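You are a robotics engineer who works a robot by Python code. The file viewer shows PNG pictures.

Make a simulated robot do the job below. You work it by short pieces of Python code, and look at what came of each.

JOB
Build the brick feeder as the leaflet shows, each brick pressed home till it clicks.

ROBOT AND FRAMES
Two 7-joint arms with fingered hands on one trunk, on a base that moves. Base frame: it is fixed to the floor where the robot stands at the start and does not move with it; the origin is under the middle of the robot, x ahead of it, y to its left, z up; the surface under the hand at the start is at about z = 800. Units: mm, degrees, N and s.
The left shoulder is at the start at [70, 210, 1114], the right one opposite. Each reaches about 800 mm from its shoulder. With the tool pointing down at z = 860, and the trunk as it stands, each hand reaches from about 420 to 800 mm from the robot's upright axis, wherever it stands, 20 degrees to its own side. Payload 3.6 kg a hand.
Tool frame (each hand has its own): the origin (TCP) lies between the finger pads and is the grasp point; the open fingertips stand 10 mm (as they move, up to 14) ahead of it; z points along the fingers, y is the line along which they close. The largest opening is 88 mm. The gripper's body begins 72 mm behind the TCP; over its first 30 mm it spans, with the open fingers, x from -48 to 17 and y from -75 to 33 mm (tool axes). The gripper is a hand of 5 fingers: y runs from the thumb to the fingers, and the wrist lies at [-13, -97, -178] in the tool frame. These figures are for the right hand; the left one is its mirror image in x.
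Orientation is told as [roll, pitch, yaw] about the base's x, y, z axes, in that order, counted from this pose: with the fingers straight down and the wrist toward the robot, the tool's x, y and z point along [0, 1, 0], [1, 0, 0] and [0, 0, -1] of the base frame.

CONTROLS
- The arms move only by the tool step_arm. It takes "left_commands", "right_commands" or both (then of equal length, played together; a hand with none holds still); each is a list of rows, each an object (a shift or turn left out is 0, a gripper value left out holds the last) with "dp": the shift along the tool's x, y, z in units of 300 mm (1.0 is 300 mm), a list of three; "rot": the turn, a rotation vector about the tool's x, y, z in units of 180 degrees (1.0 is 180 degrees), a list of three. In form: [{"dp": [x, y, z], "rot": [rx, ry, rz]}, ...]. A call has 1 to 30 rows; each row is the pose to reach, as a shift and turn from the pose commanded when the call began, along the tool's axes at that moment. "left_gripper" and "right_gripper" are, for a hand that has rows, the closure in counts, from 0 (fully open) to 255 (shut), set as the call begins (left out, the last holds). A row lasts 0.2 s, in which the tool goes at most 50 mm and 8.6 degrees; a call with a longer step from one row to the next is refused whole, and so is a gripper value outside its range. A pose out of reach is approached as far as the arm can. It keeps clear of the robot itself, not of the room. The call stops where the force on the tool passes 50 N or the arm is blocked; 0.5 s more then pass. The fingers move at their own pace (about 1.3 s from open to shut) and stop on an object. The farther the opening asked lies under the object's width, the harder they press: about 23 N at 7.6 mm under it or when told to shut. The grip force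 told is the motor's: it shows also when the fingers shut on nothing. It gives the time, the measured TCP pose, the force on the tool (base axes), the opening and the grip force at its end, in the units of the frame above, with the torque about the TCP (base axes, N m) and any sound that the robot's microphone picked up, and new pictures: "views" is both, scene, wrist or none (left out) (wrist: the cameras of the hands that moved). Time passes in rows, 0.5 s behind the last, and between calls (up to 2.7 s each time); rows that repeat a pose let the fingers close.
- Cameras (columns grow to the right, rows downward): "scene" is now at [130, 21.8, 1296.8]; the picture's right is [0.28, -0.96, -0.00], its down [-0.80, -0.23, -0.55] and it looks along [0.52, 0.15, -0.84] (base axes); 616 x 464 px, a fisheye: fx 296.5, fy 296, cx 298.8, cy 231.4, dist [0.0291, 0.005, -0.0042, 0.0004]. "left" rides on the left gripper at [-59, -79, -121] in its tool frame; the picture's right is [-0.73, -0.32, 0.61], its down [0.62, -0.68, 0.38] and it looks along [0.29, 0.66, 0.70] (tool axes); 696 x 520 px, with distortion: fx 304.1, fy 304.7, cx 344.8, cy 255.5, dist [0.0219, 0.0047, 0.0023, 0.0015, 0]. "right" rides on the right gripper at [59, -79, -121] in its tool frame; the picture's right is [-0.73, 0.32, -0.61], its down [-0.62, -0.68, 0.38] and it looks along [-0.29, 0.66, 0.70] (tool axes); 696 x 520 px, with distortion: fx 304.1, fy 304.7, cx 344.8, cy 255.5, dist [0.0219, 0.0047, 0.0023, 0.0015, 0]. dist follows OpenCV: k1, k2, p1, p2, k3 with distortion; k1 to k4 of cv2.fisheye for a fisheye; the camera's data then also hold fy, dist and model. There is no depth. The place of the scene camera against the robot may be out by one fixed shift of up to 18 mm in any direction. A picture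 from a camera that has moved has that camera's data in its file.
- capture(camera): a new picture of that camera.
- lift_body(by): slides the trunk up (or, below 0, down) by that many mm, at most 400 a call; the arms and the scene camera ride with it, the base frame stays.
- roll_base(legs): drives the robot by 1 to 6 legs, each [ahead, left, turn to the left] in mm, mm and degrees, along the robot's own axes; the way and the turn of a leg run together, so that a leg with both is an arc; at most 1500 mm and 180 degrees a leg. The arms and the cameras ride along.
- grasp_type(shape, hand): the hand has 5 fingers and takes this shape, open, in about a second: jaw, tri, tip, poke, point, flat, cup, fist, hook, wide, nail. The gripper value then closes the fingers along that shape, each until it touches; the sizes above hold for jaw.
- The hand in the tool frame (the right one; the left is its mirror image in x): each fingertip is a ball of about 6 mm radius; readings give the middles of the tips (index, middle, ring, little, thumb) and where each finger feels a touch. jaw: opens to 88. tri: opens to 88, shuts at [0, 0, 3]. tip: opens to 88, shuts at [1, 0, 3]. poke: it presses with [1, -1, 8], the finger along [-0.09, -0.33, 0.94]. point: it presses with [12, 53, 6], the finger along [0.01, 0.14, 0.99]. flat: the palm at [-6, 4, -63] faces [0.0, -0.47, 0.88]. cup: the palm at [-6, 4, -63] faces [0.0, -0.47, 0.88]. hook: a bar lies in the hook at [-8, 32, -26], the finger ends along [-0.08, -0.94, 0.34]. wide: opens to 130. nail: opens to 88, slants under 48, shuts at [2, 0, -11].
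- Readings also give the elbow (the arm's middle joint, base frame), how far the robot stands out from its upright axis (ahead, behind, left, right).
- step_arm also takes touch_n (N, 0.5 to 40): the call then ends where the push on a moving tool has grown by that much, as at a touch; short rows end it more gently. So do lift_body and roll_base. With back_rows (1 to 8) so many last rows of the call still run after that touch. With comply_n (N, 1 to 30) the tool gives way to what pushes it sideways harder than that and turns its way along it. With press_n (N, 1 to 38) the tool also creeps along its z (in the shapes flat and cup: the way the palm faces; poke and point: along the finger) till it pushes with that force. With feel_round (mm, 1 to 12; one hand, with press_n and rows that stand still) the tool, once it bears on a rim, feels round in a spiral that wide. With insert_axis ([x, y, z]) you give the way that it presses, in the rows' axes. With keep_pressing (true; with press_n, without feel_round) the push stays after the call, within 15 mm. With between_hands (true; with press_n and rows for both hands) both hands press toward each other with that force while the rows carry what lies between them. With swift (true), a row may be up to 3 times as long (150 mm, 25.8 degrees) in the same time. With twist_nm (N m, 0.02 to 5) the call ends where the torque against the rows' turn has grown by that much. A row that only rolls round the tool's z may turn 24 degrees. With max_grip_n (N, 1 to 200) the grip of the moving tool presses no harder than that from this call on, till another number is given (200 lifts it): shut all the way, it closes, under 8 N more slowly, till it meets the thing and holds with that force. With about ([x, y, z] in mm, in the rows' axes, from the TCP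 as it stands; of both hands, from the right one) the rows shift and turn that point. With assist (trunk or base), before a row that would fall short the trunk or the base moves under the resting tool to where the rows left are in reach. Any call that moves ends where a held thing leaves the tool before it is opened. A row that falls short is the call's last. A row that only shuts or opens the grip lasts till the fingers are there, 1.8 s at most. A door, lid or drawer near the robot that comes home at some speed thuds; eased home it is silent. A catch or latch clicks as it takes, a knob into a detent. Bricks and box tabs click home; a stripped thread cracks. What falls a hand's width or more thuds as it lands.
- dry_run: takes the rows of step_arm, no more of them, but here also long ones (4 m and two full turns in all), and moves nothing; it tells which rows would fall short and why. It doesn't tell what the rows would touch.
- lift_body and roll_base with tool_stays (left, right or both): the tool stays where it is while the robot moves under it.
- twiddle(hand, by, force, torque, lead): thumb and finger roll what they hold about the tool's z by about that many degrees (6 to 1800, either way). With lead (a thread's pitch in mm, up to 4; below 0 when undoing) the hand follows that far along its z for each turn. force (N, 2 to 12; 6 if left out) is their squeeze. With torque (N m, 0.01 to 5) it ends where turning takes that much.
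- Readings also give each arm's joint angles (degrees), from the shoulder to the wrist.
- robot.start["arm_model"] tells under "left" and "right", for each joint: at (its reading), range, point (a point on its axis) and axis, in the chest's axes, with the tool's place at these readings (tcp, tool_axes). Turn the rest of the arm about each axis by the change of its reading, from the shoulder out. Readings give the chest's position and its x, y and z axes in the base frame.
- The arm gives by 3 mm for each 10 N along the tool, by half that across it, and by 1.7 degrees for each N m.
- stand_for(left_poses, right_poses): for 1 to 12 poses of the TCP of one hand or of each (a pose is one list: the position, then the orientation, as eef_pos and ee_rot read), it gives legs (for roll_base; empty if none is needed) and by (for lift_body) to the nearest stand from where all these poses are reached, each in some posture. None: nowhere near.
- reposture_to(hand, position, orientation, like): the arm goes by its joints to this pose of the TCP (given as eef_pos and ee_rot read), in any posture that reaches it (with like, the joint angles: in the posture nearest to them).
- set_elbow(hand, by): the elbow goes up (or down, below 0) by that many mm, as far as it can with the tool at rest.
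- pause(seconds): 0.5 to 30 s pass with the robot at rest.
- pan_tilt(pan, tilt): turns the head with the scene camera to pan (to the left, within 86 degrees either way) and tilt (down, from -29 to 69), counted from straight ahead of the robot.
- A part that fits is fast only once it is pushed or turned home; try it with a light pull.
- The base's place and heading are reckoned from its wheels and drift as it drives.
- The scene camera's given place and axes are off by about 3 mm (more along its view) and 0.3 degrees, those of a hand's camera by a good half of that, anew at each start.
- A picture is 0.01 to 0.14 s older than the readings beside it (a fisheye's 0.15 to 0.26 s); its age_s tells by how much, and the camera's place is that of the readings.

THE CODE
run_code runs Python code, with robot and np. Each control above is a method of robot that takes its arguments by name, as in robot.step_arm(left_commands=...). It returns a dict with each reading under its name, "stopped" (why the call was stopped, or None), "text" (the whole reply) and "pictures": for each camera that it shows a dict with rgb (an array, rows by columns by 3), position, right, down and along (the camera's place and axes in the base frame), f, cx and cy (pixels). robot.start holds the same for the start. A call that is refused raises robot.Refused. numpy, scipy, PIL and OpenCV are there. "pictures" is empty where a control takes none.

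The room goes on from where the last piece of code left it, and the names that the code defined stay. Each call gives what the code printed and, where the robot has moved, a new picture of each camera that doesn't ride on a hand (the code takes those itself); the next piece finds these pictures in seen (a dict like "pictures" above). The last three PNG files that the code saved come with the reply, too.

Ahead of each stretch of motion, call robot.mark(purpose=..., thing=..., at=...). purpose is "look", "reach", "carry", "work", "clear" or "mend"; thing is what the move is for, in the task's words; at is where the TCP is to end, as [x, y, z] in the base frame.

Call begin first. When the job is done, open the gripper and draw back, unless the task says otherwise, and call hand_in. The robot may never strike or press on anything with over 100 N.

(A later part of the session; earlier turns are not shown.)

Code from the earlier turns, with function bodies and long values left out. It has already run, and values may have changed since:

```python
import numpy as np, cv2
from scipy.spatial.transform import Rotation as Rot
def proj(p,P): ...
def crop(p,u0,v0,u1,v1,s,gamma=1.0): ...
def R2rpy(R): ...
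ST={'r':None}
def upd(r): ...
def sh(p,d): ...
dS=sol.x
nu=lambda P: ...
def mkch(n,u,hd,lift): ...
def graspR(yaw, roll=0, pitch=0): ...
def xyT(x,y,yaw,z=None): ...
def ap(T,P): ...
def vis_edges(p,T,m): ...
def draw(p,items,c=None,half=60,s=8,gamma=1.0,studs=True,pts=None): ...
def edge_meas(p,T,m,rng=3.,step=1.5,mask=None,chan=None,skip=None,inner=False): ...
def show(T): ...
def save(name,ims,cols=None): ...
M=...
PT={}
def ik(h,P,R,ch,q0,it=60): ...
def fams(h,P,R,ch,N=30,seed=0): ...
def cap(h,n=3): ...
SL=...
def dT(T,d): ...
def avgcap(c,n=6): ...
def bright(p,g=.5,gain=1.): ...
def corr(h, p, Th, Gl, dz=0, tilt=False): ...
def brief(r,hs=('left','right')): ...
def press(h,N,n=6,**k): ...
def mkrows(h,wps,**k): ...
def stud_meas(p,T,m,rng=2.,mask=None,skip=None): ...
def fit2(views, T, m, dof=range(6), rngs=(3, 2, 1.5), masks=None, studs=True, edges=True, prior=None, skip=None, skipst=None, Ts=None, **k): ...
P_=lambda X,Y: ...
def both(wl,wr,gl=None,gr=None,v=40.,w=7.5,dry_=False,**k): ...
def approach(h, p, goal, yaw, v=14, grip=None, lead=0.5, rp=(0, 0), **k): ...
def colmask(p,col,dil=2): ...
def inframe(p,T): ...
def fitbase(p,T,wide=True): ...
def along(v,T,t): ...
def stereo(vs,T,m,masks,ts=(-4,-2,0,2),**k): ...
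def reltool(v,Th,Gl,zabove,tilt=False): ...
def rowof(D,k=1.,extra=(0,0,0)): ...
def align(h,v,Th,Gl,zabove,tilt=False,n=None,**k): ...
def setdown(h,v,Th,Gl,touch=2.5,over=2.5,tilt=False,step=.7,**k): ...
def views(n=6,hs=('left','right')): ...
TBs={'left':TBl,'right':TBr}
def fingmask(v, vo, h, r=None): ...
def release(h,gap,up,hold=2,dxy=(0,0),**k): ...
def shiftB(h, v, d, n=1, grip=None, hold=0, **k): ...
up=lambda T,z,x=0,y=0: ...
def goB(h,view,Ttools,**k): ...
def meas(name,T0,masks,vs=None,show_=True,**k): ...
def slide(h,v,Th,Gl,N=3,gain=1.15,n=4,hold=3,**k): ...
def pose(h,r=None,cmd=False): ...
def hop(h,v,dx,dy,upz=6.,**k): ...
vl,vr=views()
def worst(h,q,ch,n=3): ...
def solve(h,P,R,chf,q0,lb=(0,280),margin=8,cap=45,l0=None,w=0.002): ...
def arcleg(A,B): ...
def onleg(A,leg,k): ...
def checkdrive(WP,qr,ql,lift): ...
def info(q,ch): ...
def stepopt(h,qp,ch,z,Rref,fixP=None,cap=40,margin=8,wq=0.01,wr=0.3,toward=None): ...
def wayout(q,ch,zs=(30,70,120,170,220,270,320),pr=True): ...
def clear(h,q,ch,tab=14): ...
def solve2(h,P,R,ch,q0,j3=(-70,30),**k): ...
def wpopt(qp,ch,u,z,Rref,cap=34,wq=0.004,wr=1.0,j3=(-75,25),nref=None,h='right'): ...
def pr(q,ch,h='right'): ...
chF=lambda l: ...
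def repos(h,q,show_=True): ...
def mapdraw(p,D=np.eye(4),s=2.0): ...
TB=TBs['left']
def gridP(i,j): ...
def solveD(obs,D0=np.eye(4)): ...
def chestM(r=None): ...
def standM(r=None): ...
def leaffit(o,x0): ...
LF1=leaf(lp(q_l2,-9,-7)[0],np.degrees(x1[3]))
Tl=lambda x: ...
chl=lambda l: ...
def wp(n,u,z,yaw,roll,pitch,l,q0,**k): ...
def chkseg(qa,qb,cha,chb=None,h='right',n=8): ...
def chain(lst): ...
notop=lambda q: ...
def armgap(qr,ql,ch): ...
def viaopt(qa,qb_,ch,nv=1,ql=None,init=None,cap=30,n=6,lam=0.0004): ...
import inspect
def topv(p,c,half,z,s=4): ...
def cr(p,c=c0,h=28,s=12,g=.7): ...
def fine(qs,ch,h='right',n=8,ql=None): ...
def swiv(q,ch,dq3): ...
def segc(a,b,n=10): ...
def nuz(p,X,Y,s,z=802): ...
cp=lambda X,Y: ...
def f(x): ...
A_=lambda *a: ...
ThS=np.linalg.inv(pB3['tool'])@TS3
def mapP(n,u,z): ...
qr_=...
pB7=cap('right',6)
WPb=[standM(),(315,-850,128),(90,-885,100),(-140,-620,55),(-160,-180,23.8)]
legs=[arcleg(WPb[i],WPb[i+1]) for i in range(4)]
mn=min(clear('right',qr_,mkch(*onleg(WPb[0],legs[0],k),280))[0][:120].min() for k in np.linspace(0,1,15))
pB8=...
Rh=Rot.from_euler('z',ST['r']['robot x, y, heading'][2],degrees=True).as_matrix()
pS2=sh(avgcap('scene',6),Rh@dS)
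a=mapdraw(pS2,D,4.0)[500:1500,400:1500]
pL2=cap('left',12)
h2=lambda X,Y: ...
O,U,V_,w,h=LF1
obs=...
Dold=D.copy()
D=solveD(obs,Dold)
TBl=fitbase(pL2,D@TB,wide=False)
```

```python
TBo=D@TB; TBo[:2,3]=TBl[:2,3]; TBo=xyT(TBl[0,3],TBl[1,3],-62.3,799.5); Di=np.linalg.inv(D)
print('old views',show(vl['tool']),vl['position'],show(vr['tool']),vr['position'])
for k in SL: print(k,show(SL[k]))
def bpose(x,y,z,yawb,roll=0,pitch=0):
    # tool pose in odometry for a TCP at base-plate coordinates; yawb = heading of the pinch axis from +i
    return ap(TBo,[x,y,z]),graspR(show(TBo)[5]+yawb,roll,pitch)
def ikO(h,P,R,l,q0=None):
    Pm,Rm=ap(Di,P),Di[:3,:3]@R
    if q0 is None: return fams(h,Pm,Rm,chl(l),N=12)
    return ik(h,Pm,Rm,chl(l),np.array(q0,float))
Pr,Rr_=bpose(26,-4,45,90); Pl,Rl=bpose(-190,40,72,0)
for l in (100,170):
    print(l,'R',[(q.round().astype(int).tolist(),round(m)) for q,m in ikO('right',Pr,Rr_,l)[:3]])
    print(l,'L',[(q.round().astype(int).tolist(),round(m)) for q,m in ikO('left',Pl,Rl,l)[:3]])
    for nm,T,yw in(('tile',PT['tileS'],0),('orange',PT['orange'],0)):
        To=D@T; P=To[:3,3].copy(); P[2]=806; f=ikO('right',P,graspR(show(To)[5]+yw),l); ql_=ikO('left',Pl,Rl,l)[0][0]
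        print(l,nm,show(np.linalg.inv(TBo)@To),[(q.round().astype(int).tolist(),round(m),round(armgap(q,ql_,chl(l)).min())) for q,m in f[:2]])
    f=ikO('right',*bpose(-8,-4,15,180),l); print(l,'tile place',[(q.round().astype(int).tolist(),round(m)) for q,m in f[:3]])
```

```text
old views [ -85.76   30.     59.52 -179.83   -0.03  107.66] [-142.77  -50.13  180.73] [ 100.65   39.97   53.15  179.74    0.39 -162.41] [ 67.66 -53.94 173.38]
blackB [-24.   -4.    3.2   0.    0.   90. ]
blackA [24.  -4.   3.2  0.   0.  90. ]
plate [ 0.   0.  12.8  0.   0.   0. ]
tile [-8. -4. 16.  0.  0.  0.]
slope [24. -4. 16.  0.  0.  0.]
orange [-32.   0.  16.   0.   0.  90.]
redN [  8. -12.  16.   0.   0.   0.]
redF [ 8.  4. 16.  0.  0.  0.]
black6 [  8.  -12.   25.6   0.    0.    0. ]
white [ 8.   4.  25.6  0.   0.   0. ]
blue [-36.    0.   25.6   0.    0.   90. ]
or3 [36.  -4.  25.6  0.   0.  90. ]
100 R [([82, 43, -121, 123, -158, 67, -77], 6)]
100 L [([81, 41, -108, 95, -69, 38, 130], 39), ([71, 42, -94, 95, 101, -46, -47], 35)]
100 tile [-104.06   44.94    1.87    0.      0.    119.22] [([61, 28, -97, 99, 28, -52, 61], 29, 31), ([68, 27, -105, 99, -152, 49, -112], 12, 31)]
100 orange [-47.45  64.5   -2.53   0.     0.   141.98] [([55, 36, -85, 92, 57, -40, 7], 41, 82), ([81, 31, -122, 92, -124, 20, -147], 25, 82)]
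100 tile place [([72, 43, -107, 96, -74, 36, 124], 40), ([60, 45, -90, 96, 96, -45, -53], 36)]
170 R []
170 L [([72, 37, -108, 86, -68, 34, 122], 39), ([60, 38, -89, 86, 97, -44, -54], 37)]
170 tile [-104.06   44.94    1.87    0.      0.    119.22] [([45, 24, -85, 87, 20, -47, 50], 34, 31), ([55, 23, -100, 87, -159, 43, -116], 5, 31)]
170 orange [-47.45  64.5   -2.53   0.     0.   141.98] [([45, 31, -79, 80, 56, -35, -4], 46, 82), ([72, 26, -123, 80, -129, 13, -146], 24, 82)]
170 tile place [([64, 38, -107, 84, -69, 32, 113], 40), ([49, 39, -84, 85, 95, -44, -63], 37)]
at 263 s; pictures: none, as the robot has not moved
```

```python
TBm=Di@TBo; by=show(TBm)[5]
def bm(x,y,z,yawb): return ap(TBm,[x,y,z]),graspR(by+yawb)
def pk(k,dy,z=810):
    T=PT[k]; P=T[:3,3].copy(); P[2]=z; return P,graspR(show(T)[5]+dy)
for k in PT: print(k,show(PT[k])[[0,1,5]],nu(PT[k][:3,3]))
JOBS=[('right','slope',bm(26,-4,29,90)),('right','tileP',pk('tileS',0,796)),('right','tile',bm(-8,-4,13,180)),('right','orP',pk('orange',0)),('right','or',bm(-32,0,29,90)),('right','redAP',(pk('redA',0)[0],graspR(122))),('right','redF',bm(0,4,29,90)),
('right','or3P',(pk('or3',0)[0],graspR(88.6))),('right','or3',bm(36,-4,39,90)),('right','blueP',(pk('blue',0,796)[0],graspR(2))),
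('left','redBP',(pk('redB',0)[0],graspR(26))),('left','redN',bm(0,-12,29,90)),('left','b6P',(pk('black6',0)[0],graspR(-69))),('left','b6',bm(8,-12,39,0)),('left','whP',(pk('white',0)[0],graspR(17))),('left','blueP',(pk('blue',0,796)[0],graspR(2))),('left','blue',bm(-36,0,23,90))]
seeds={'right':[[45,30,-80,85,30,-45,30],[20,20,-20,70,0,-50,0],[55,40,-85,90,90,-45,-50],[40,10,-70,90,-20,-50,80]],'left':[[60,38,-89,86,97,-44,-54],[20,20,-20,70,0,-50,0],[45,30,-80,85,30,-45,30],[40,10,-70,90,-20,-50,80]]}
def best(h,P,R,ch):
    o=[ik(h,np.array(P,float),R,ch,np.array(s,float)) for s in seeds[h]]; o=[x for x in o if abs(x[0][4])<125] or o
    return max(o,key=lambda x:x[1])
print(' '*22+' '.join('%6s'%(h[0]+n) for h,n,_ in JOBS))
for n_,u_,hd in[(-158,-175,23.6),(-230,-175,23.6),(-280,-175,23.6),(-230,-110,23.6),(-230,-175,35),(-158,-175,40)]:
    for l in (60,130):
        c2=mkch(n_,u_,hd,l); print('%5d %5d %4d %4d  '%(n_,u_,hd,l),' '.join('%6d'%best(h,P,R,c2)[1] for h,n,(P,R) in JOBS))
```

```text
base [ 371.67 -138.49  -47.74] [[ 288. -273.]]
blackA [ 527.29 -178.06  -48.47] [[ 416. -370.]]
blackB [252.59  75.25  75.22] [[262. -29.]]
plate [ 417.09 -267.59  -78.95] [[ 279. -409.]]
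redA [ 526.72 -241.58   32.03] [[ 390. -428.]]
redB [206.19 141.32 -65.  ] [[245.  50.]]
blue [346.33  14.26  -0.08] [[ 324. -122.]]
or3 [ 469.   -110.96   78.9 ] [[ 388. -285.]]
red6 [315.83  80.52  56.77] [[322. -49.]]
black6 [102.01 404.56 -68.  ] [[252. 333.]]
white [360.75 173.74  15.  ] [[400.  19.]]
tile [592.16 231.66  10.29] [[636. -18.]]
slope [723.82 199.02  16.11] [[ 744. -100.]]
orange [408.71 -74.63  77.37] [[ 347. -228.]]
tileS [366.77 -31.88  54.61] [[ 325. -173.]]
                      rslope rtileP  rtile   rorP    ror rredAP  rredF  ror3P   ror3 rblueP lredBP  lredN   lb6P    lb6   lwhP lblueP  lblue
 -158  -175   23   60       12     27     36     45     11     16     12     46     13     -2     13     10      3     36     30     24     11
 -158  -175   23  130       13     32     41     48     10     14     11     46     13      3     19      3      1     34     34     27      5
 -230  -175   23   60       19     34     37     47     18    -99     19     37     20     12     20     14    -99     30     36     31     15
 -230  -175   23  130       20     40     38     47     18    -99     20     39     21     11     24     13    -99     26     41     35     15
 -280  -175   23   60       23     38     31     44     22    -99     23     13     24     14     24     16    -99     22     39     36     18
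 -280  -175   23  130       25     35     31     37     23    -99     25    -99     25     10     28     16    -99     15     39     41     18
 -230  -110   23   60       22     37     33     47     20    -99     21     39     23     13     15      7      5     17     32     29     12
 -230  -110   23  130       26     44     35     48     21    -99     24     36     26     12     17      7     -1     12     37     33     12
 -230  -175   35   60       15     31     39     48     14      6     15     43     16     11     23      6    -99     11     37     33     12
 -230  -175   35  130       18     37     39     50     14    -99     17     43     19     11     25      6    -99      5     34     31     12
 -158  -175   40   60        6     23     30     32      4     21      5     45      6      6     18      2    -10     14     33     28      7
 -158  -175   40  130       11     28     40     42      6     24      8     55     12      4     21      5    -99     12     38     32      8
at 263 s; pictures: none, as the robot has not moved
```

```python
for l in (100,150,200):
    c2=chl(l); print(l,' '.join('%s:%d'%(h[0]+n,best(h,P,R,c2)[1]) for h,n,(P,R) in JOBS))
    print('   slope',best('right',*bm(26,-4,29,90),c2)[0].round(),'or',best('right',*bm(-32,0,29,90),c2)[0].round(),'b6P',best('left',*JOBS[12][2],c2)[0].round(),'redAP',best('right',*JOBS[5][2],c2)[0].round())
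```

```text
100 rslope:12 rtileP:29 rtile:39 rorP:48 ror:11 rredAP:16 rredF:12 ror3P:43 ror3:12 rblueP:0 lredBP:16 lredN:8 lb6P:4 lb6:35 lwhP:32 lblueP:25 lblue:10
   slope [  68.   46. -108.  120.   18.  -69.   94.] or [  80.   31. -122.  117.   24.  -70.  110.] b6P [  71.   62. -117.   43.  -28.   76.   47.] redAP [  75.   36. -113.   48.  -35.   64.   71.]
150 rslope:13 rtileP:33 rtile:43 rorP:47 ror:9 rredAP:13 rredF:12 ror3P:48 ror3:14 rblueP:5 lredBP:21 lredN:5 lb6P:0 lb6:33 lwhP:36 lblueP:29 lblue:7
   slope [ 44.  45. -87. 113.  10. -67.  82.] or [ -3.   3. -24. 109. -13. -71.  23.] b6P [  58.   50. -114.   21.  -21.   82.   39.] redAP [  67.   28. -111.   31.  -32.   67.   63.]
200 rslope:19 rtileP:40 rtile:44 rorP:51 ror:17 rredAP:-99 rredF:18 ror3P:49 ror3:19 rblueP:9 lredBP:27 lredN:10 lb6P:-99 lb6:30 lwhP:42 lblueP:35 lblue:12
   slope [ -2.  18. -28. 104.  -4. -61.  33.] or [ -0.   9. -31. 100. -12. -64.  34.] b6P [  41.   42.  -27.   14.   83.  -91. -139.] redAP [  54.   21.  -73.   16.  114.  -74. -120.]
at 263 s; pictures: none, as the robot has not moved
```

```python
mkf=fingmask(pB8,pB8,'right')
Tq,e=fit2([pB8],pB8['tool']@ThS,M['slope'],dof=(0,1,5),rngs=(4,3,2),masks=[mkf],inner=True); Tq,e=fit2([pB8],Tq,M['slope'],rngs=(2,1.5),masks=[mkf],inner=True,prior=(Tq,(2,2,1,3,3,5)))
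ThS2=np.linalg.inv(pB8['tool'])@Tq; print('tool in part',show(np.linalg.inv(ThS2)),e)
save('a.png',[draw(pB8,[(Tq,M['slope'])],half=50,s=9,gamma=.7)])
Tgoal=TBo@up(SL['slope'],16)@np.linalg.inv(ThS2); print(show(Tgoal),R2rpy(Tgoal[:3,:3]))
yawS=R2rpy(Tgoal[:3,:3])[2]
wr=[(Tgoal[:3,3]+[0,0,80],[0,0,yawS])]; wl=[(Pl+[0,0,80],Rl)]
both(wl,wr,v=32,dry_=True)
```

```text
tool in part [  3.48  -1.13  14.67 179.91  -4.09 177.79] (0.18, 52)
[ 356.2  -174.1   846.17  179.91   -4.09  115.49] [ 4.09 -0.09 25.48]
14 every row is in reach
left fingertips at the last pose, as now bent (base frame): [[298.0, 32.0, 946.0], [300.0, 47.0, 990.0], [311.0, 56.0, 996.0], [318.0, 60.0, 1002.0], [290.0, 49.0, 947.0]]
right fingertips at the last pose, as now bent (base frame): [[361.0, -169.0, 921.0], [357.0, -180.0, 974.0], [362.0, -193.0, 980.0], [365.0, -202.0, 985.0], [347.0, -176.0, 923.0]]
at 263 s; pictures: scene, a.png
```

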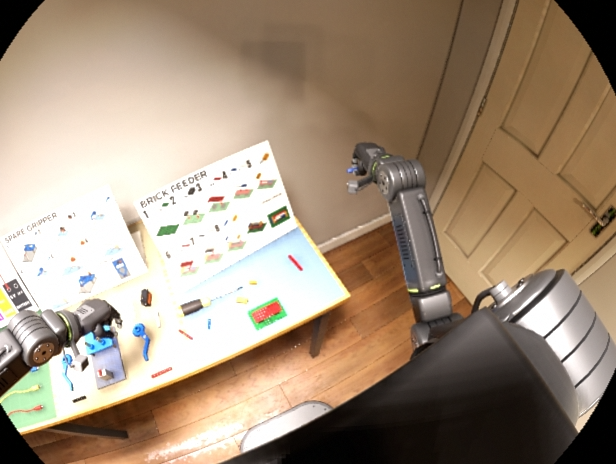

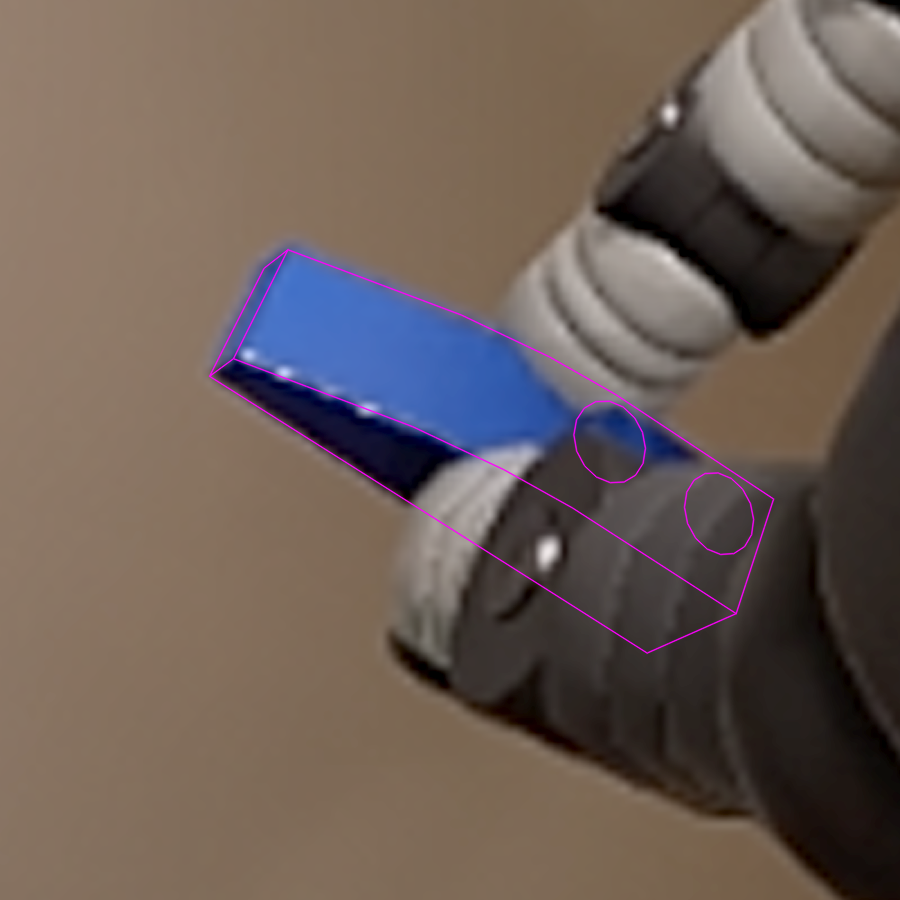

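```python
robot.mark(purpose='carry',thing='blue curved slope 1x4',at=[float(x) for x in Tgoal[:3,3]-[0,0,15]])
wr=[(Tgoal[:3,3]+[0,0,80],[2,0,yawS])]
r=both(wl,wr,v=32)
r=upd(robot.lift_body(by=-80)); brief(r)
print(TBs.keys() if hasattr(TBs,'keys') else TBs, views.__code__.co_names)
TBs['left']=TBo.copy(); TBs['right']=TBo.copy()
a=cap('left',4); b=cap('right',4)
save('a.png',[mapdraw(a,D,1.3),mapdraw(b,D,1.3)])
```

```text
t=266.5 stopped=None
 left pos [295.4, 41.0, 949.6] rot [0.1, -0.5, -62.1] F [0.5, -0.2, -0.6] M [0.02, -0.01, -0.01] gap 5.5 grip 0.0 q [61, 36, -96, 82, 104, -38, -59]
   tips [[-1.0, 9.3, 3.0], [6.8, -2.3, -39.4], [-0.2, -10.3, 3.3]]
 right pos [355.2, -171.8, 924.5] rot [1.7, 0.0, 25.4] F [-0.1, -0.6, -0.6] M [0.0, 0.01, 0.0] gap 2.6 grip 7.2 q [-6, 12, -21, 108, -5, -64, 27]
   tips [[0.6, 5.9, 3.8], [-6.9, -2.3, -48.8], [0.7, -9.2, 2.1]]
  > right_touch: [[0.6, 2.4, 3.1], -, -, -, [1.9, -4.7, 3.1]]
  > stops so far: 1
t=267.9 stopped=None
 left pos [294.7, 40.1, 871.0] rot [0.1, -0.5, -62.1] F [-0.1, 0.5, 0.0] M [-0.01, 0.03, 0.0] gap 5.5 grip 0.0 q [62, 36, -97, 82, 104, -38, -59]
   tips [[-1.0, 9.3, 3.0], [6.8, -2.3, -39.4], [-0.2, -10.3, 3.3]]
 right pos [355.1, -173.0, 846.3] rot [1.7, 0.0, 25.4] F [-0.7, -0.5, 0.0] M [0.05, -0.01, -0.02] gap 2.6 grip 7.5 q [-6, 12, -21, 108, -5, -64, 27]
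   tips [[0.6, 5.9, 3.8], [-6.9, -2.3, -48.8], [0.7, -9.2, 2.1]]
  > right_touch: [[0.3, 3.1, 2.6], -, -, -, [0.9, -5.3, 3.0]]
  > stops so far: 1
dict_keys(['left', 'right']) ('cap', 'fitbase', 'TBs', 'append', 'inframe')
at 268 s; pictures: scene, a.png
```

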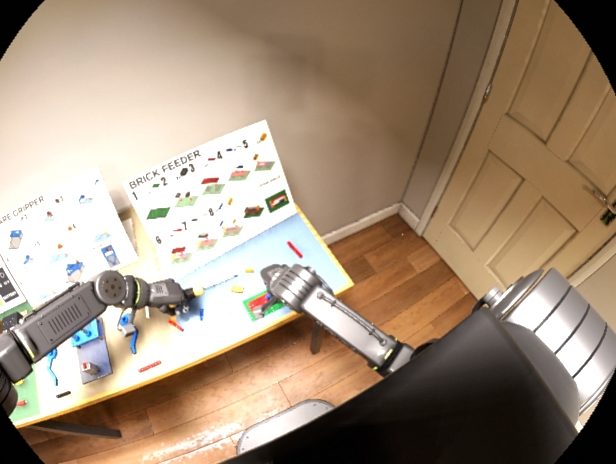

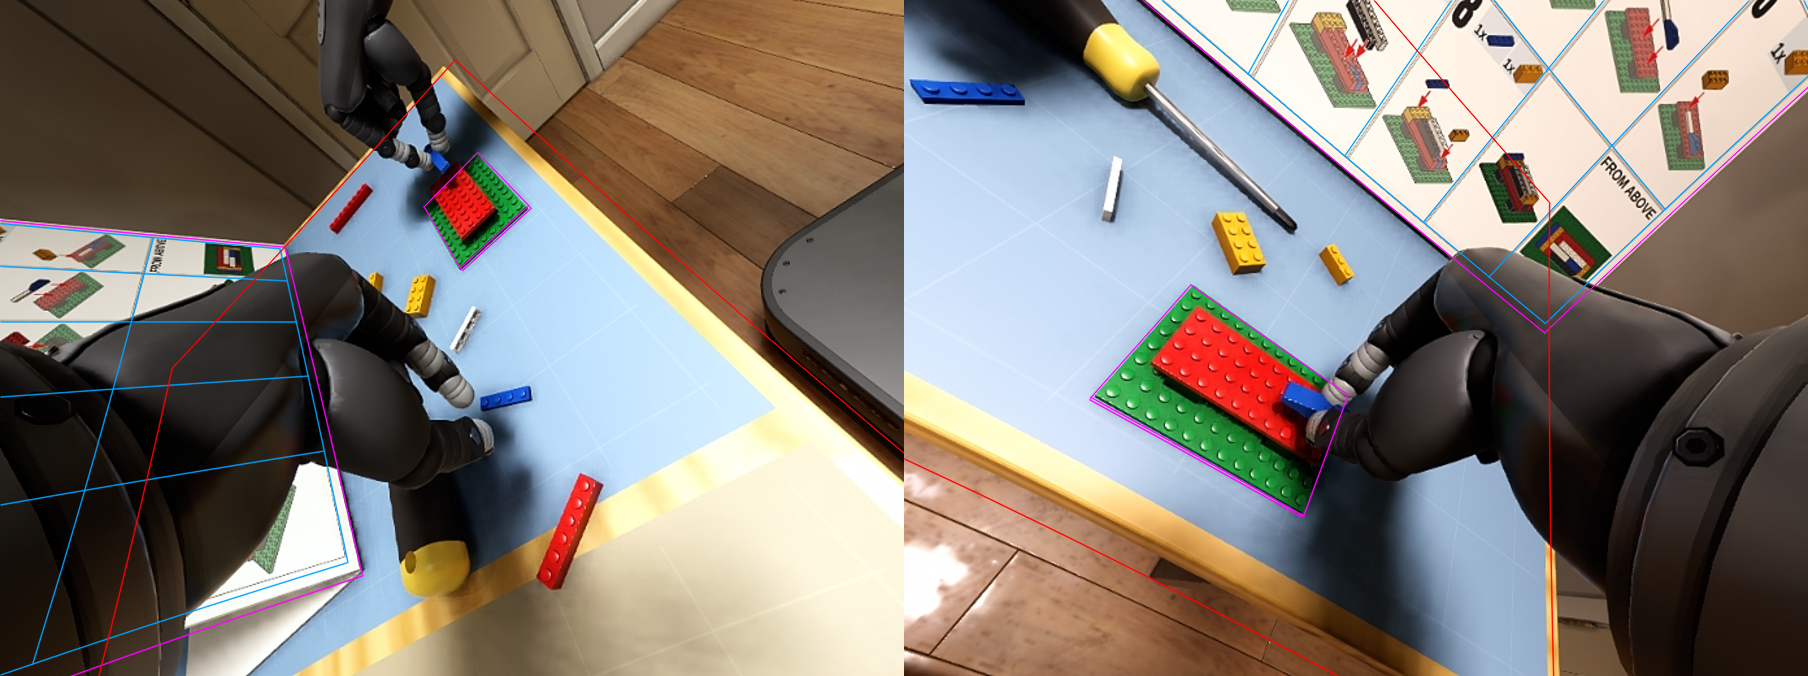

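```python
vl,vr=views(8)
for v in (vl,vr):
    T,e=fit2([v],SL['plate'],M['plate'],dof=(0,1,5),rngs=(2,1.5),masks=[colmask(v,'red')]); print('plate',show(T),e)
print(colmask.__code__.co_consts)
mks=[fingmask(vl,vr,'right'),fingmask(vr,vr,'right')]
Th0=vr['tool']@ThS2
Th1=stereo([vl,vr],Th0,M['slope'],mks,ts=(-2,0,2),prior=(Th0,(3,3,3,4,4,5)))
print(show(Th0),show(Th1))
save('a.png',[draw(vl,[(Th1,M['slope']),(SL['plate'],M['plate'])],c=proj(vl,np.array([10,-4,26.])).ravel(),half=40,s=11,gamma=.7),draw(vr,[(Th1,M['slope']),(SL['plate'],M['plate'])],c=proj(vr,np.array([10,-4,26.])).ravel(),half=73,s=6,gamma=.7)])
```

```text
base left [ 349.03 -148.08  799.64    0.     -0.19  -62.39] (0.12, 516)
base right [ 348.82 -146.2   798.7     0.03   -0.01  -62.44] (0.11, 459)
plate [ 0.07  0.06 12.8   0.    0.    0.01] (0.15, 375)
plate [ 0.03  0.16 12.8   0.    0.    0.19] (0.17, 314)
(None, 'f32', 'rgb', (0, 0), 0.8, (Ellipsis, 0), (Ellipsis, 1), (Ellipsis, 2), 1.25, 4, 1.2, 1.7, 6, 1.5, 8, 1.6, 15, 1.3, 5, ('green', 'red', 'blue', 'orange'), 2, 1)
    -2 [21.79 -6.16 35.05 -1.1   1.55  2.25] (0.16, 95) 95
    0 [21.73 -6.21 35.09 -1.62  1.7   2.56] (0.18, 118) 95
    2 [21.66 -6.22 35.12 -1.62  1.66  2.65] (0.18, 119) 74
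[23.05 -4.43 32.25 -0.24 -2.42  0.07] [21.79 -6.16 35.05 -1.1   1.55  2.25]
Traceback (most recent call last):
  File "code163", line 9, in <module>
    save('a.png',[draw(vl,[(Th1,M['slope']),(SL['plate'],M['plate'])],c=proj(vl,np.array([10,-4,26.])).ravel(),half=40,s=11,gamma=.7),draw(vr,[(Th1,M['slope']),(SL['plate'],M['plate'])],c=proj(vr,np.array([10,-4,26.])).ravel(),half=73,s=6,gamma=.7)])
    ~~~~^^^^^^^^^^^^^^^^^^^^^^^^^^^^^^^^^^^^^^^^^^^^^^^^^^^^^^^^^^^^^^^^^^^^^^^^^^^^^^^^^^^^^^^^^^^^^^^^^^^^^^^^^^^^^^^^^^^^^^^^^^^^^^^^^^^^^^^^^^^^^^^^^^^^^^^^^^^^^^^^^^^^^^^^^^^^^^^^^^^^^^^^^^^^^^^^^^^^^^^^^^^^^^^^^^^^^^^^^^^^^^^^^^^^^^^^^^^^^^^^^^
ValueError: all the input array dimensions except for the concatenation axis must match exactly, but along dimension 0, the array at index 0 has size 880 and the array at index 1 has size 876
at 268 s; pictures: none, as the robot has not moved
```

```python
def show2(items,c,hl=40,hr=80,name='a.png',g=.7,W=880):
    c=np.array(c,float)
    save(name,[draw(vl,items,c=proj(vl,c).ravel(),half=hl,s=W//(2*hl),gamma=g),draw(vr,items,c=proj(vr,c).ravel(),half=hr,s=W//(2*hr),gamma=g)])
show2([(Th1,M['slope']),(SL['plate'],M['plate'])],[18,-4,32],hl=22,hr=55)
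```

```text
at 268 s; pictures: a.png
```

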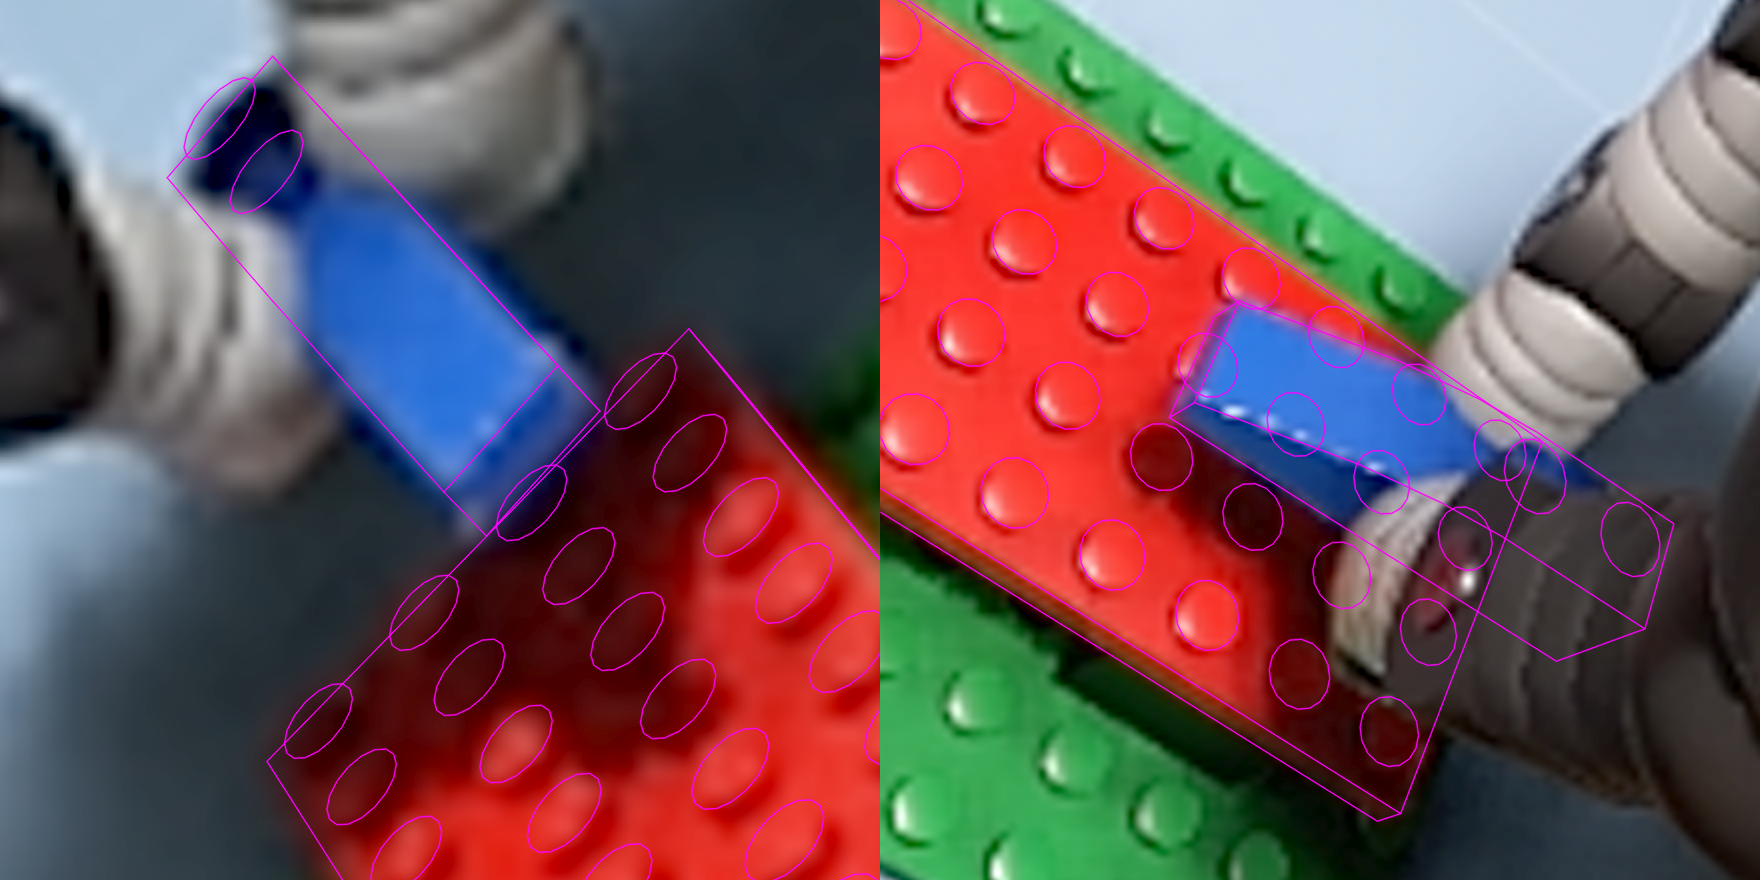

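```python
ThS3=np.linalg.inv(vr['tool'])@Th1
r=align('right',vr,Th1,SL['slope'],4.5)
def measS(name,Tpred,h='right',prior=(2,2,2,3,3,4),extra=None,**k):
    vo=vr if h=='right' else vl
    mks=[fingmask(vl,vo,h),fingmask(vr,vo,h)]
    if extra: mks=[m|x for m,x in zip(mks,extra)]
    T,e=fit2([vl,vr],Tpred,M[name],rngs=(3,2,1.5),masks=mks,inner=True,prior=(Tpred,prior),**k)
    print(name,'err',show(np.linalg.inv(SL[name])@T),e,' pred',show(np.linalg.inv(SL[name])@Tpred)); return T
vl,vr=views(8); Th=measS('slope',vr['tool']@ThS3)
show2([(Th,M['slope'])],[18,-4,24],hl=22,hr=44)
```

```text
move [-2.58  2.1  14.48 -0.07  0.    2.26]
t=269.1 stopped=None
 right pos [356.6, -173.4, 830.7] rot [1.7, 0.0, 23.3] F [-1.0, 0.2, 0.3] M [-0.02, 0.0, -0.01] gap 2.6 grip 7.1 q [-4, 14, -23, 105, -6, -62, 33]
   tips [[0.6, 5.9, 3.8], [-6.9, -2.3, -48.8], [0.7, -9.2, 2.1]]
  > right_touch: [[0.7, 2.8, 2.6], -, -, -, [0.9, -5.3, 3.4]]
  > stops so far: 1
base left [ 349.06 -148.08  799.74   -0.03   -0.17  -62.38] (0.12, 520)
base right [ 348.23 -145.31  798.84    0.07   -0.02  -62.42] (0.1, 446)
slope err [-0.85 -0.2   4.13 -0.37  1.1   1.  ] (0.22, 117)  pred [-0.87 -0.39  3.92 -1.1   1.39  0.09]
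at 269 s; pictures: scene, a.png
```

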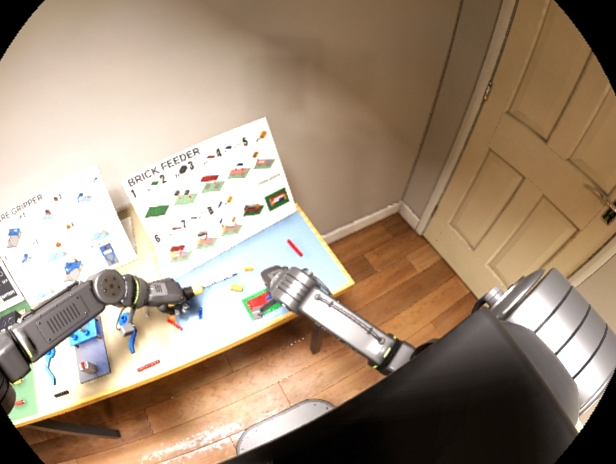

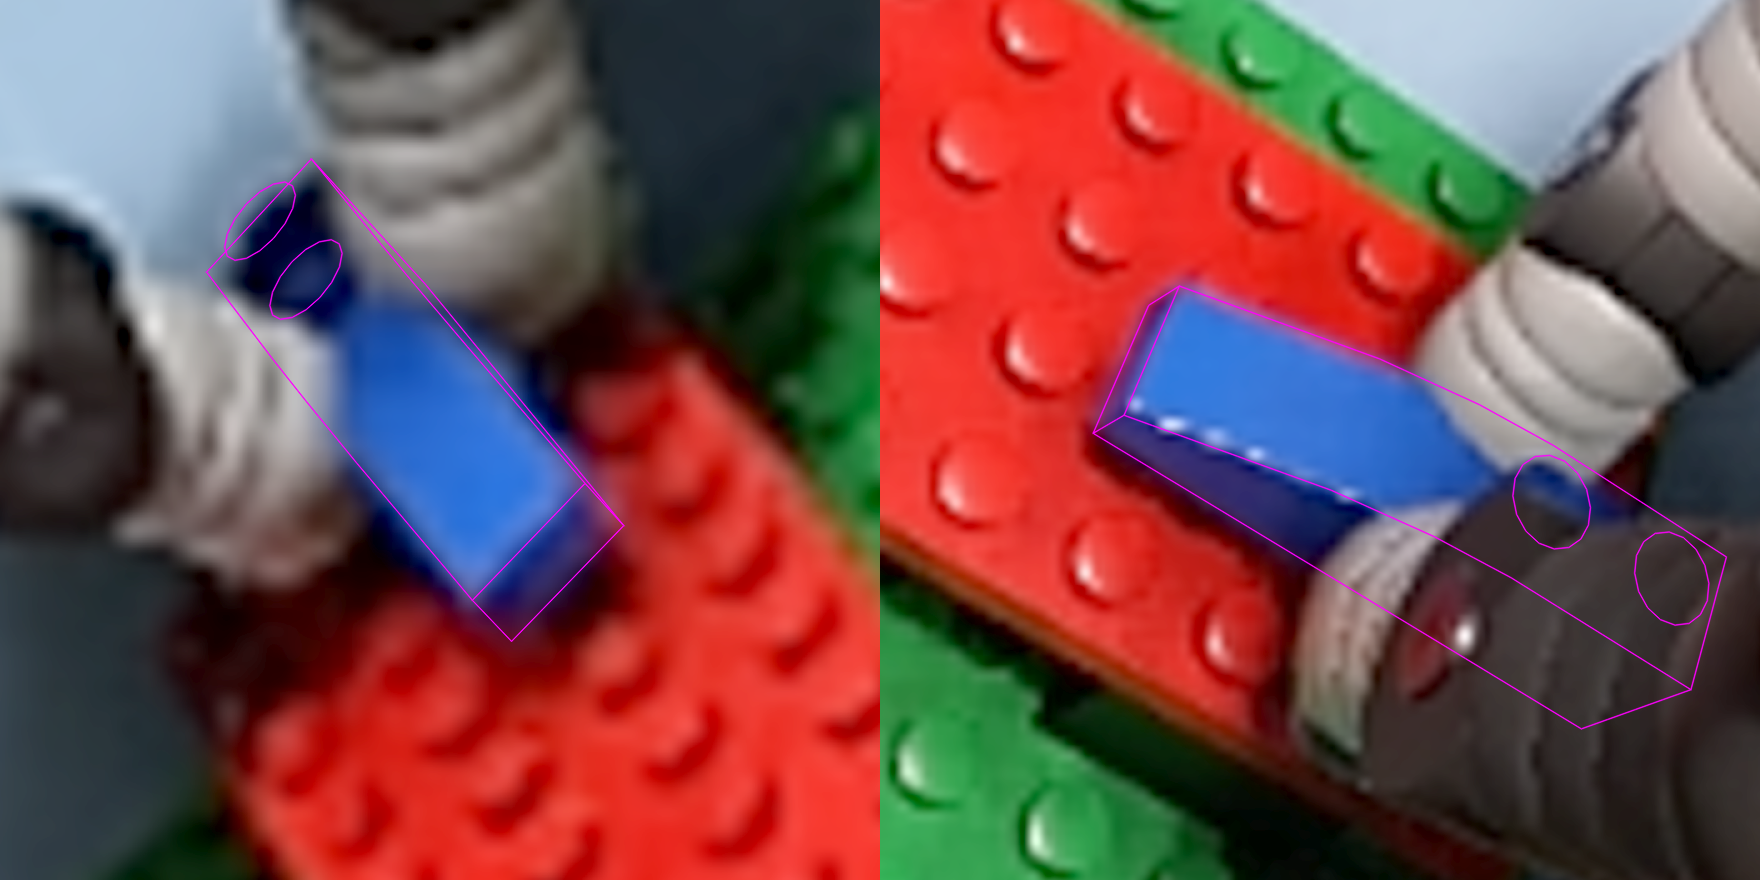

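```python
ThS3=np.linalg.inv(vr['tool'])@Th
r=setdown('right',vr,Th,SL['slope'],touch=2.5,over=1.0)
vl,vr=views(8); Th=measS('slope',vr['tool']@ThS3)
def one(name,T0,v,mk,z=1.7,**k):
    T0=T0.copy(); T0[2,3]=SL[name][2,3]+z; T0[:3,:3]=Rot.from_euler('z',show(T0)[5],degrees=True).as_matrix()
    T,e=fit2([v],T0,M[name],dof=(0,1,5),rngs=(2.5,2,1.5),masks=[mk],inner=True,**k); print('  flat at',z,show(np.linalg.inv(SL[name])@T)[[0,1,5]],e); return T
for z in (1.7,1.0): one('slope',Th,vr,fingmask(vr,vr,'right'),z)
show2([(Th,M['slope'])],[18,-4,22],hl=22,hr=44)
```

```text
move [-0.84  0.19 -0.02 -0.03  0.    1.  ] down 4.1
t=271.7 stopped=stopped in row 10 (right hand): the force on the tool changed by as much as was asked; the commanded pose now lies on the row's line, as far along as the tool got
 right pos [357.2, -175.3, 829.2] rot [1.6, 0.3, 22.3] F [-0.8, 0.7, -0.1] M [0.02, -0.02, 0.0] gap 1.5 grip 7.4 q [-4, 14, -23, 104, -7, -62, 33]
   tips [[1.9, 5.7, 4.1], [-6.9, -2.3, -48.8], [-0.5, -8.8, 3.0]]
  > right_touch: [[1.2, 2.7, 3.4], -, -, -, [1.3, -4.1, 3.5]]
  > stops so far: 1
base left [ 349.28 -149.39  800.75   -0.04   -0.19  -63.41] (0.12, 517)
base right [ 348.6  -146.91  798.61    0.06    0.02  -63.27] (0.1, 450)
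slope err [ 0.58  1.09  1.18 -2.28 -0.78  2.19] (0.28, 125)  pred [ 0.11  0.79  1.74 -0.44  1.08  0.92]
  flat at 1.7 [0.09 0.7  1.8 ] (0.34, 47)
  flat at 1.0 [0.28 1.13 1.91] (0.33, 48)
at 272 s; pictures: scene, a.png
```

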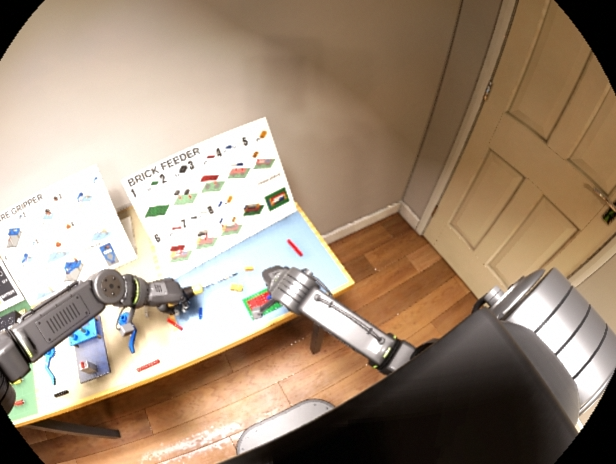

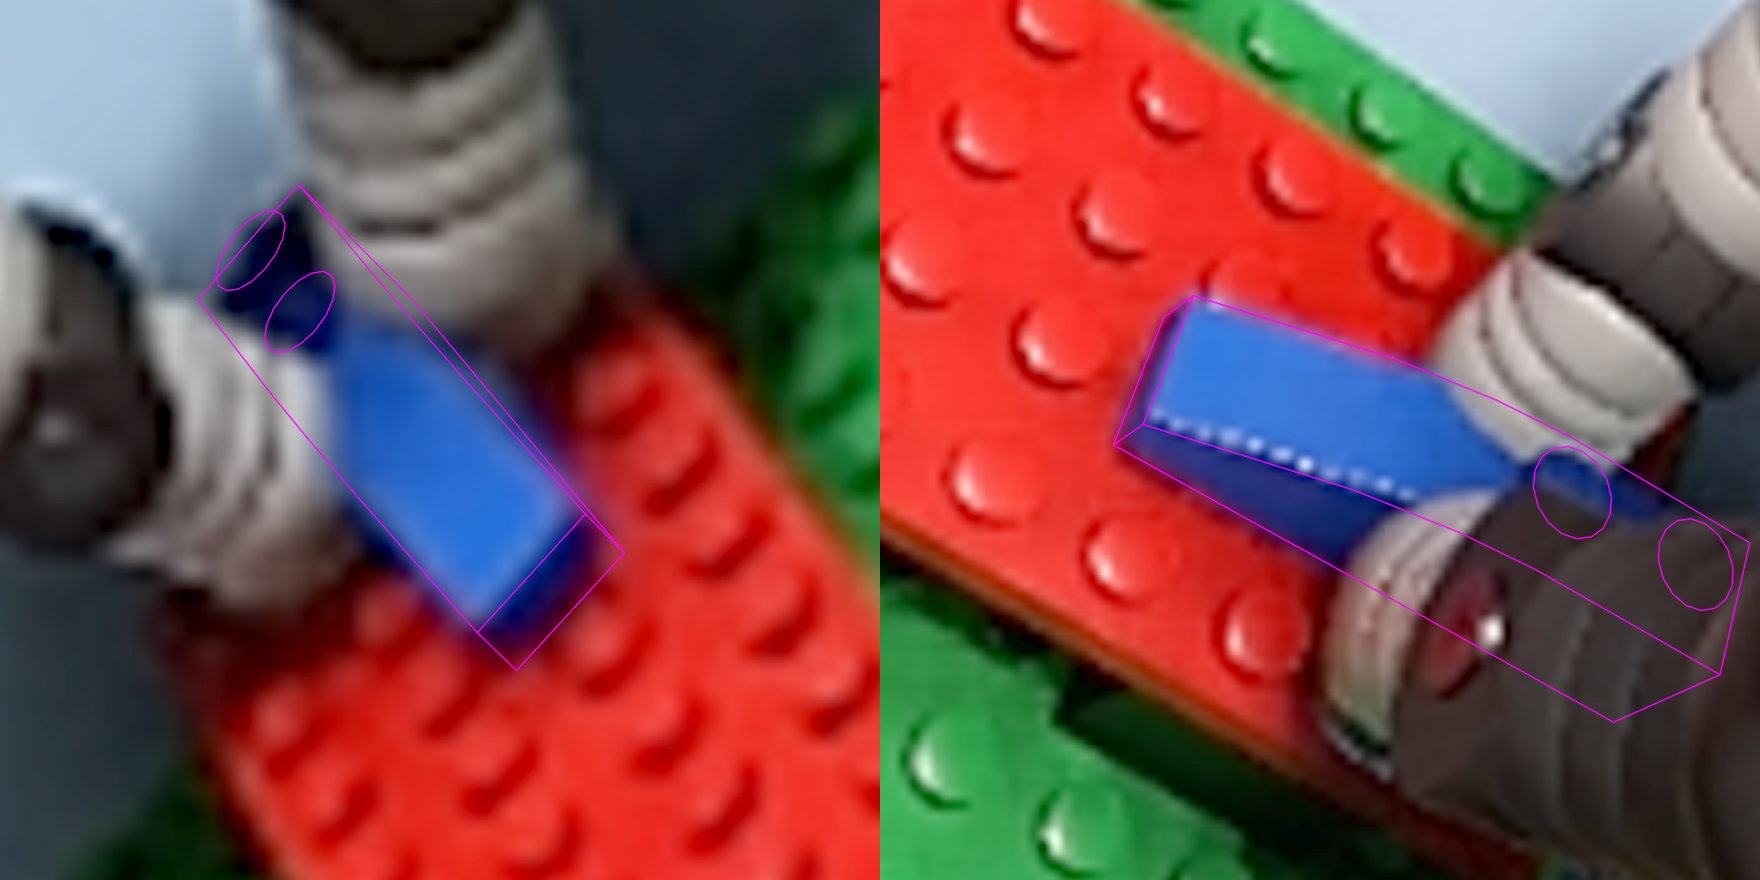

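```python
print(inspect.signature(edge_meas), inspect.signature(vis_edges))
mk_=fingmask(vr,vr,'right')
for inner in (False,True):
  for z in (1.7,):
    T0=Th.copy(); T0[2,3]=16+z; T0[:3,:3]=Rot.from_euler('z',1.5,degrees=True).as_matrix()
    T,e=fit2([vr],T0,M['slope'],dof=(0,1,5),rngs=(2.5,2,1.5),masks=[mk_],inner=inner,studs=False); print(inner,show(np.linalg.inv(SL['slope'])@T),e)
    em=edge_meas(vr,T,M['slope'],2.5,mask=mk_,inner=inner)
im=np.array(crop(vr,280,275,370,345,14,.7))
for q,u,nv in em:
    x=(np.array(u)-[280,275]+.5)*14; cv2.circle(im,(int(x[0]),int(x[1])),3,(255,255,0),-1)
    x=(proj(vr,ap(T,q)).ravel()-[280,275]+.5)*14; cv2.circle(im,(int(x[0]),int(x[1])),2,(255,0,255),-1)
save('a.png',[im])
```

```text
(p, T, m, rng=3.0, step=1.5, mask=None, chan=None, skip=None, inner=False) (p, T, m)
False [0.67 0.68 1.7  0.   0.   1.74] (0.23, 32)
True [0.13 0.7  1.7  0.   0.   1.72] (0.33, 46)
at 272 s; pictures: a.png
```

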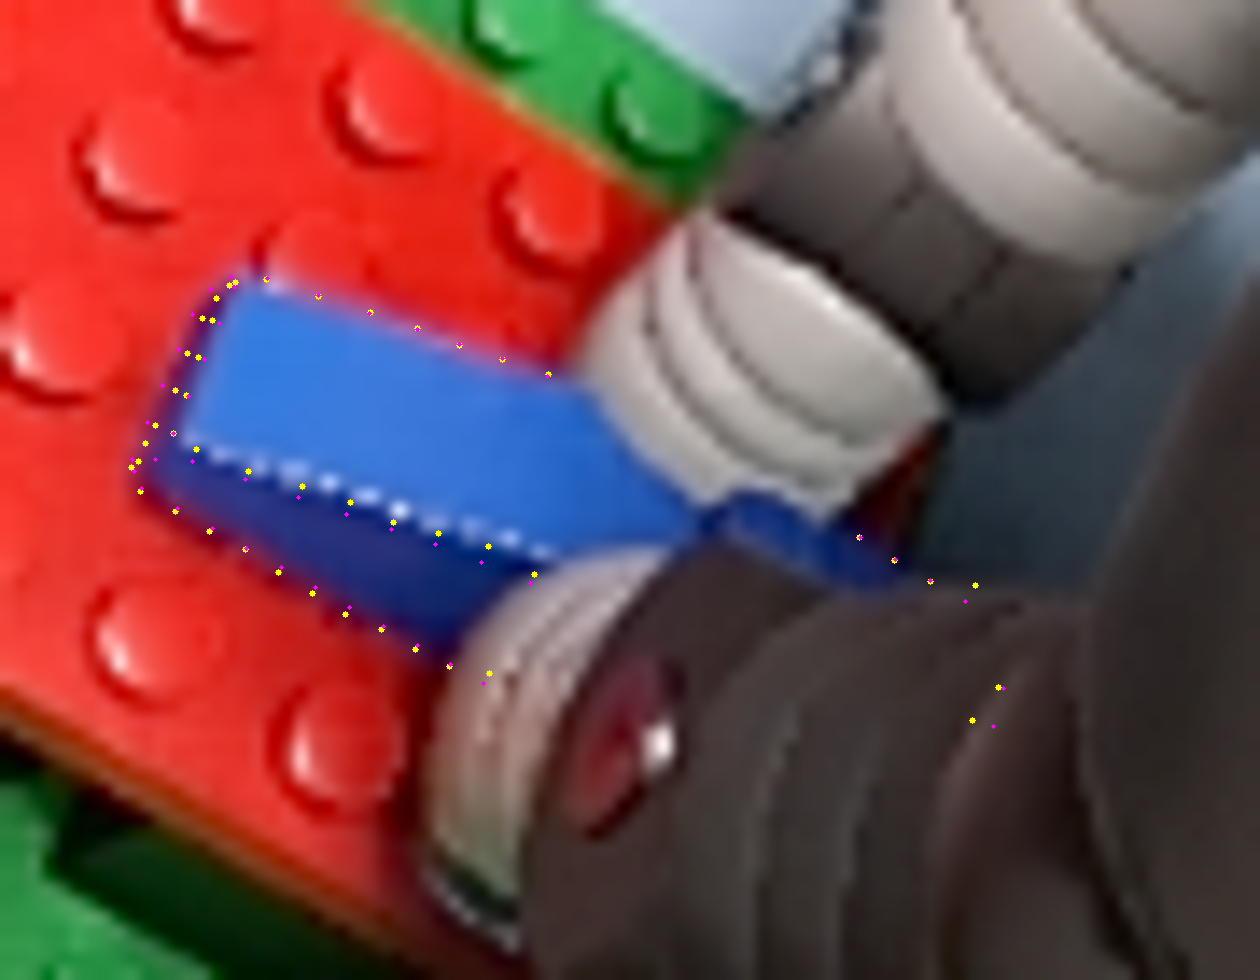

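```python
Tf=SL['slope']@xyT(0.35,0.7,1.72,1.7)
ThS3=np.linalg.inv(vr['tool'])@Tf
r=align('right',vr,Tf,SL['slope'],2.0)
vl,vr=views(8); Tp=vr['tool']@ThS3; print('pred',show(np.linalg.inv(SL['slope'])@Tp))
def flatfit(name,Tp,v,mk,z,**k):
    T0=Tp.copy(); T0[2,3]=SL[name][2,3]+z; T0[:3,:3]=Rot.from_euler('z',show(Tp)[5],degrees=True).as_matrix(); o=[]
    for inner in(False,True):
        T,e=fit2([v],T0,M[name],dof=(0,1,5),rngs=(2.5,2,1.5),masks=[mk],inner=inner,**k); print('  flat z=%.1f inner=%d'%(z,inner),show(np.linalg.inv(SL[name])@T)[[0,1,5]],e); o.append(T)
    return o
o=flatfit('slope',Tp,vr,fingmask(vr,vr,'right'),Tp[2,3]-16,studs=False)
Th=measS('slope',Tp)
show2([(o[1],M['slope'])],[18,-4,22],hl=22,hr=44)
```

```text
move [ 0.28 -0.84 -0.29 -0.04  0.    1.72]
t=272.4 stopped=None
 right pos [357.0, -175.0, 829.3] rot [1.9, 0.1, 20.9] F [0.6, 0.2, 0.0] M [-0.01, 0.0, 0.01] gap 1.5 grip 7.0 q [-5, 13, -23, 104, -8, -62, 34]
   tips [[1.9, 5.7, 4.1], [-6.9, -2.3, -48.8], [-0.5, -8.8, 3.0]]
  > right_touch: [[1.1, 3.0, 3.6], -, -, -, [1.7, -4.0, 3.2]]
  > stops so far: 1
base left [ 349.37 -149.04  800.77   -0.04   -0.19  -64.03] (0.12, 520)
base right [ 348.58 -147.34  798.37    0.06   -0.01  -63.94] (0.1, 448)
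pred [0.15 0.73 1.73 0.11 0.37 0.95]
  flat z=1.7 inner=0 [0.72 0.68 1.96] (0.26, 30)
  flat z=1.7 inner=1 [0.32 0.6  1.37] (0.27, 47)
slope err [ 0.66  1.21  1.06 -1.69 -1.11  2.3 ] (0.3, 129)  pred [0.15 0.73 1.73 0.11 0.37 0.95]
at 272 s; pictures: scene, a.png
```

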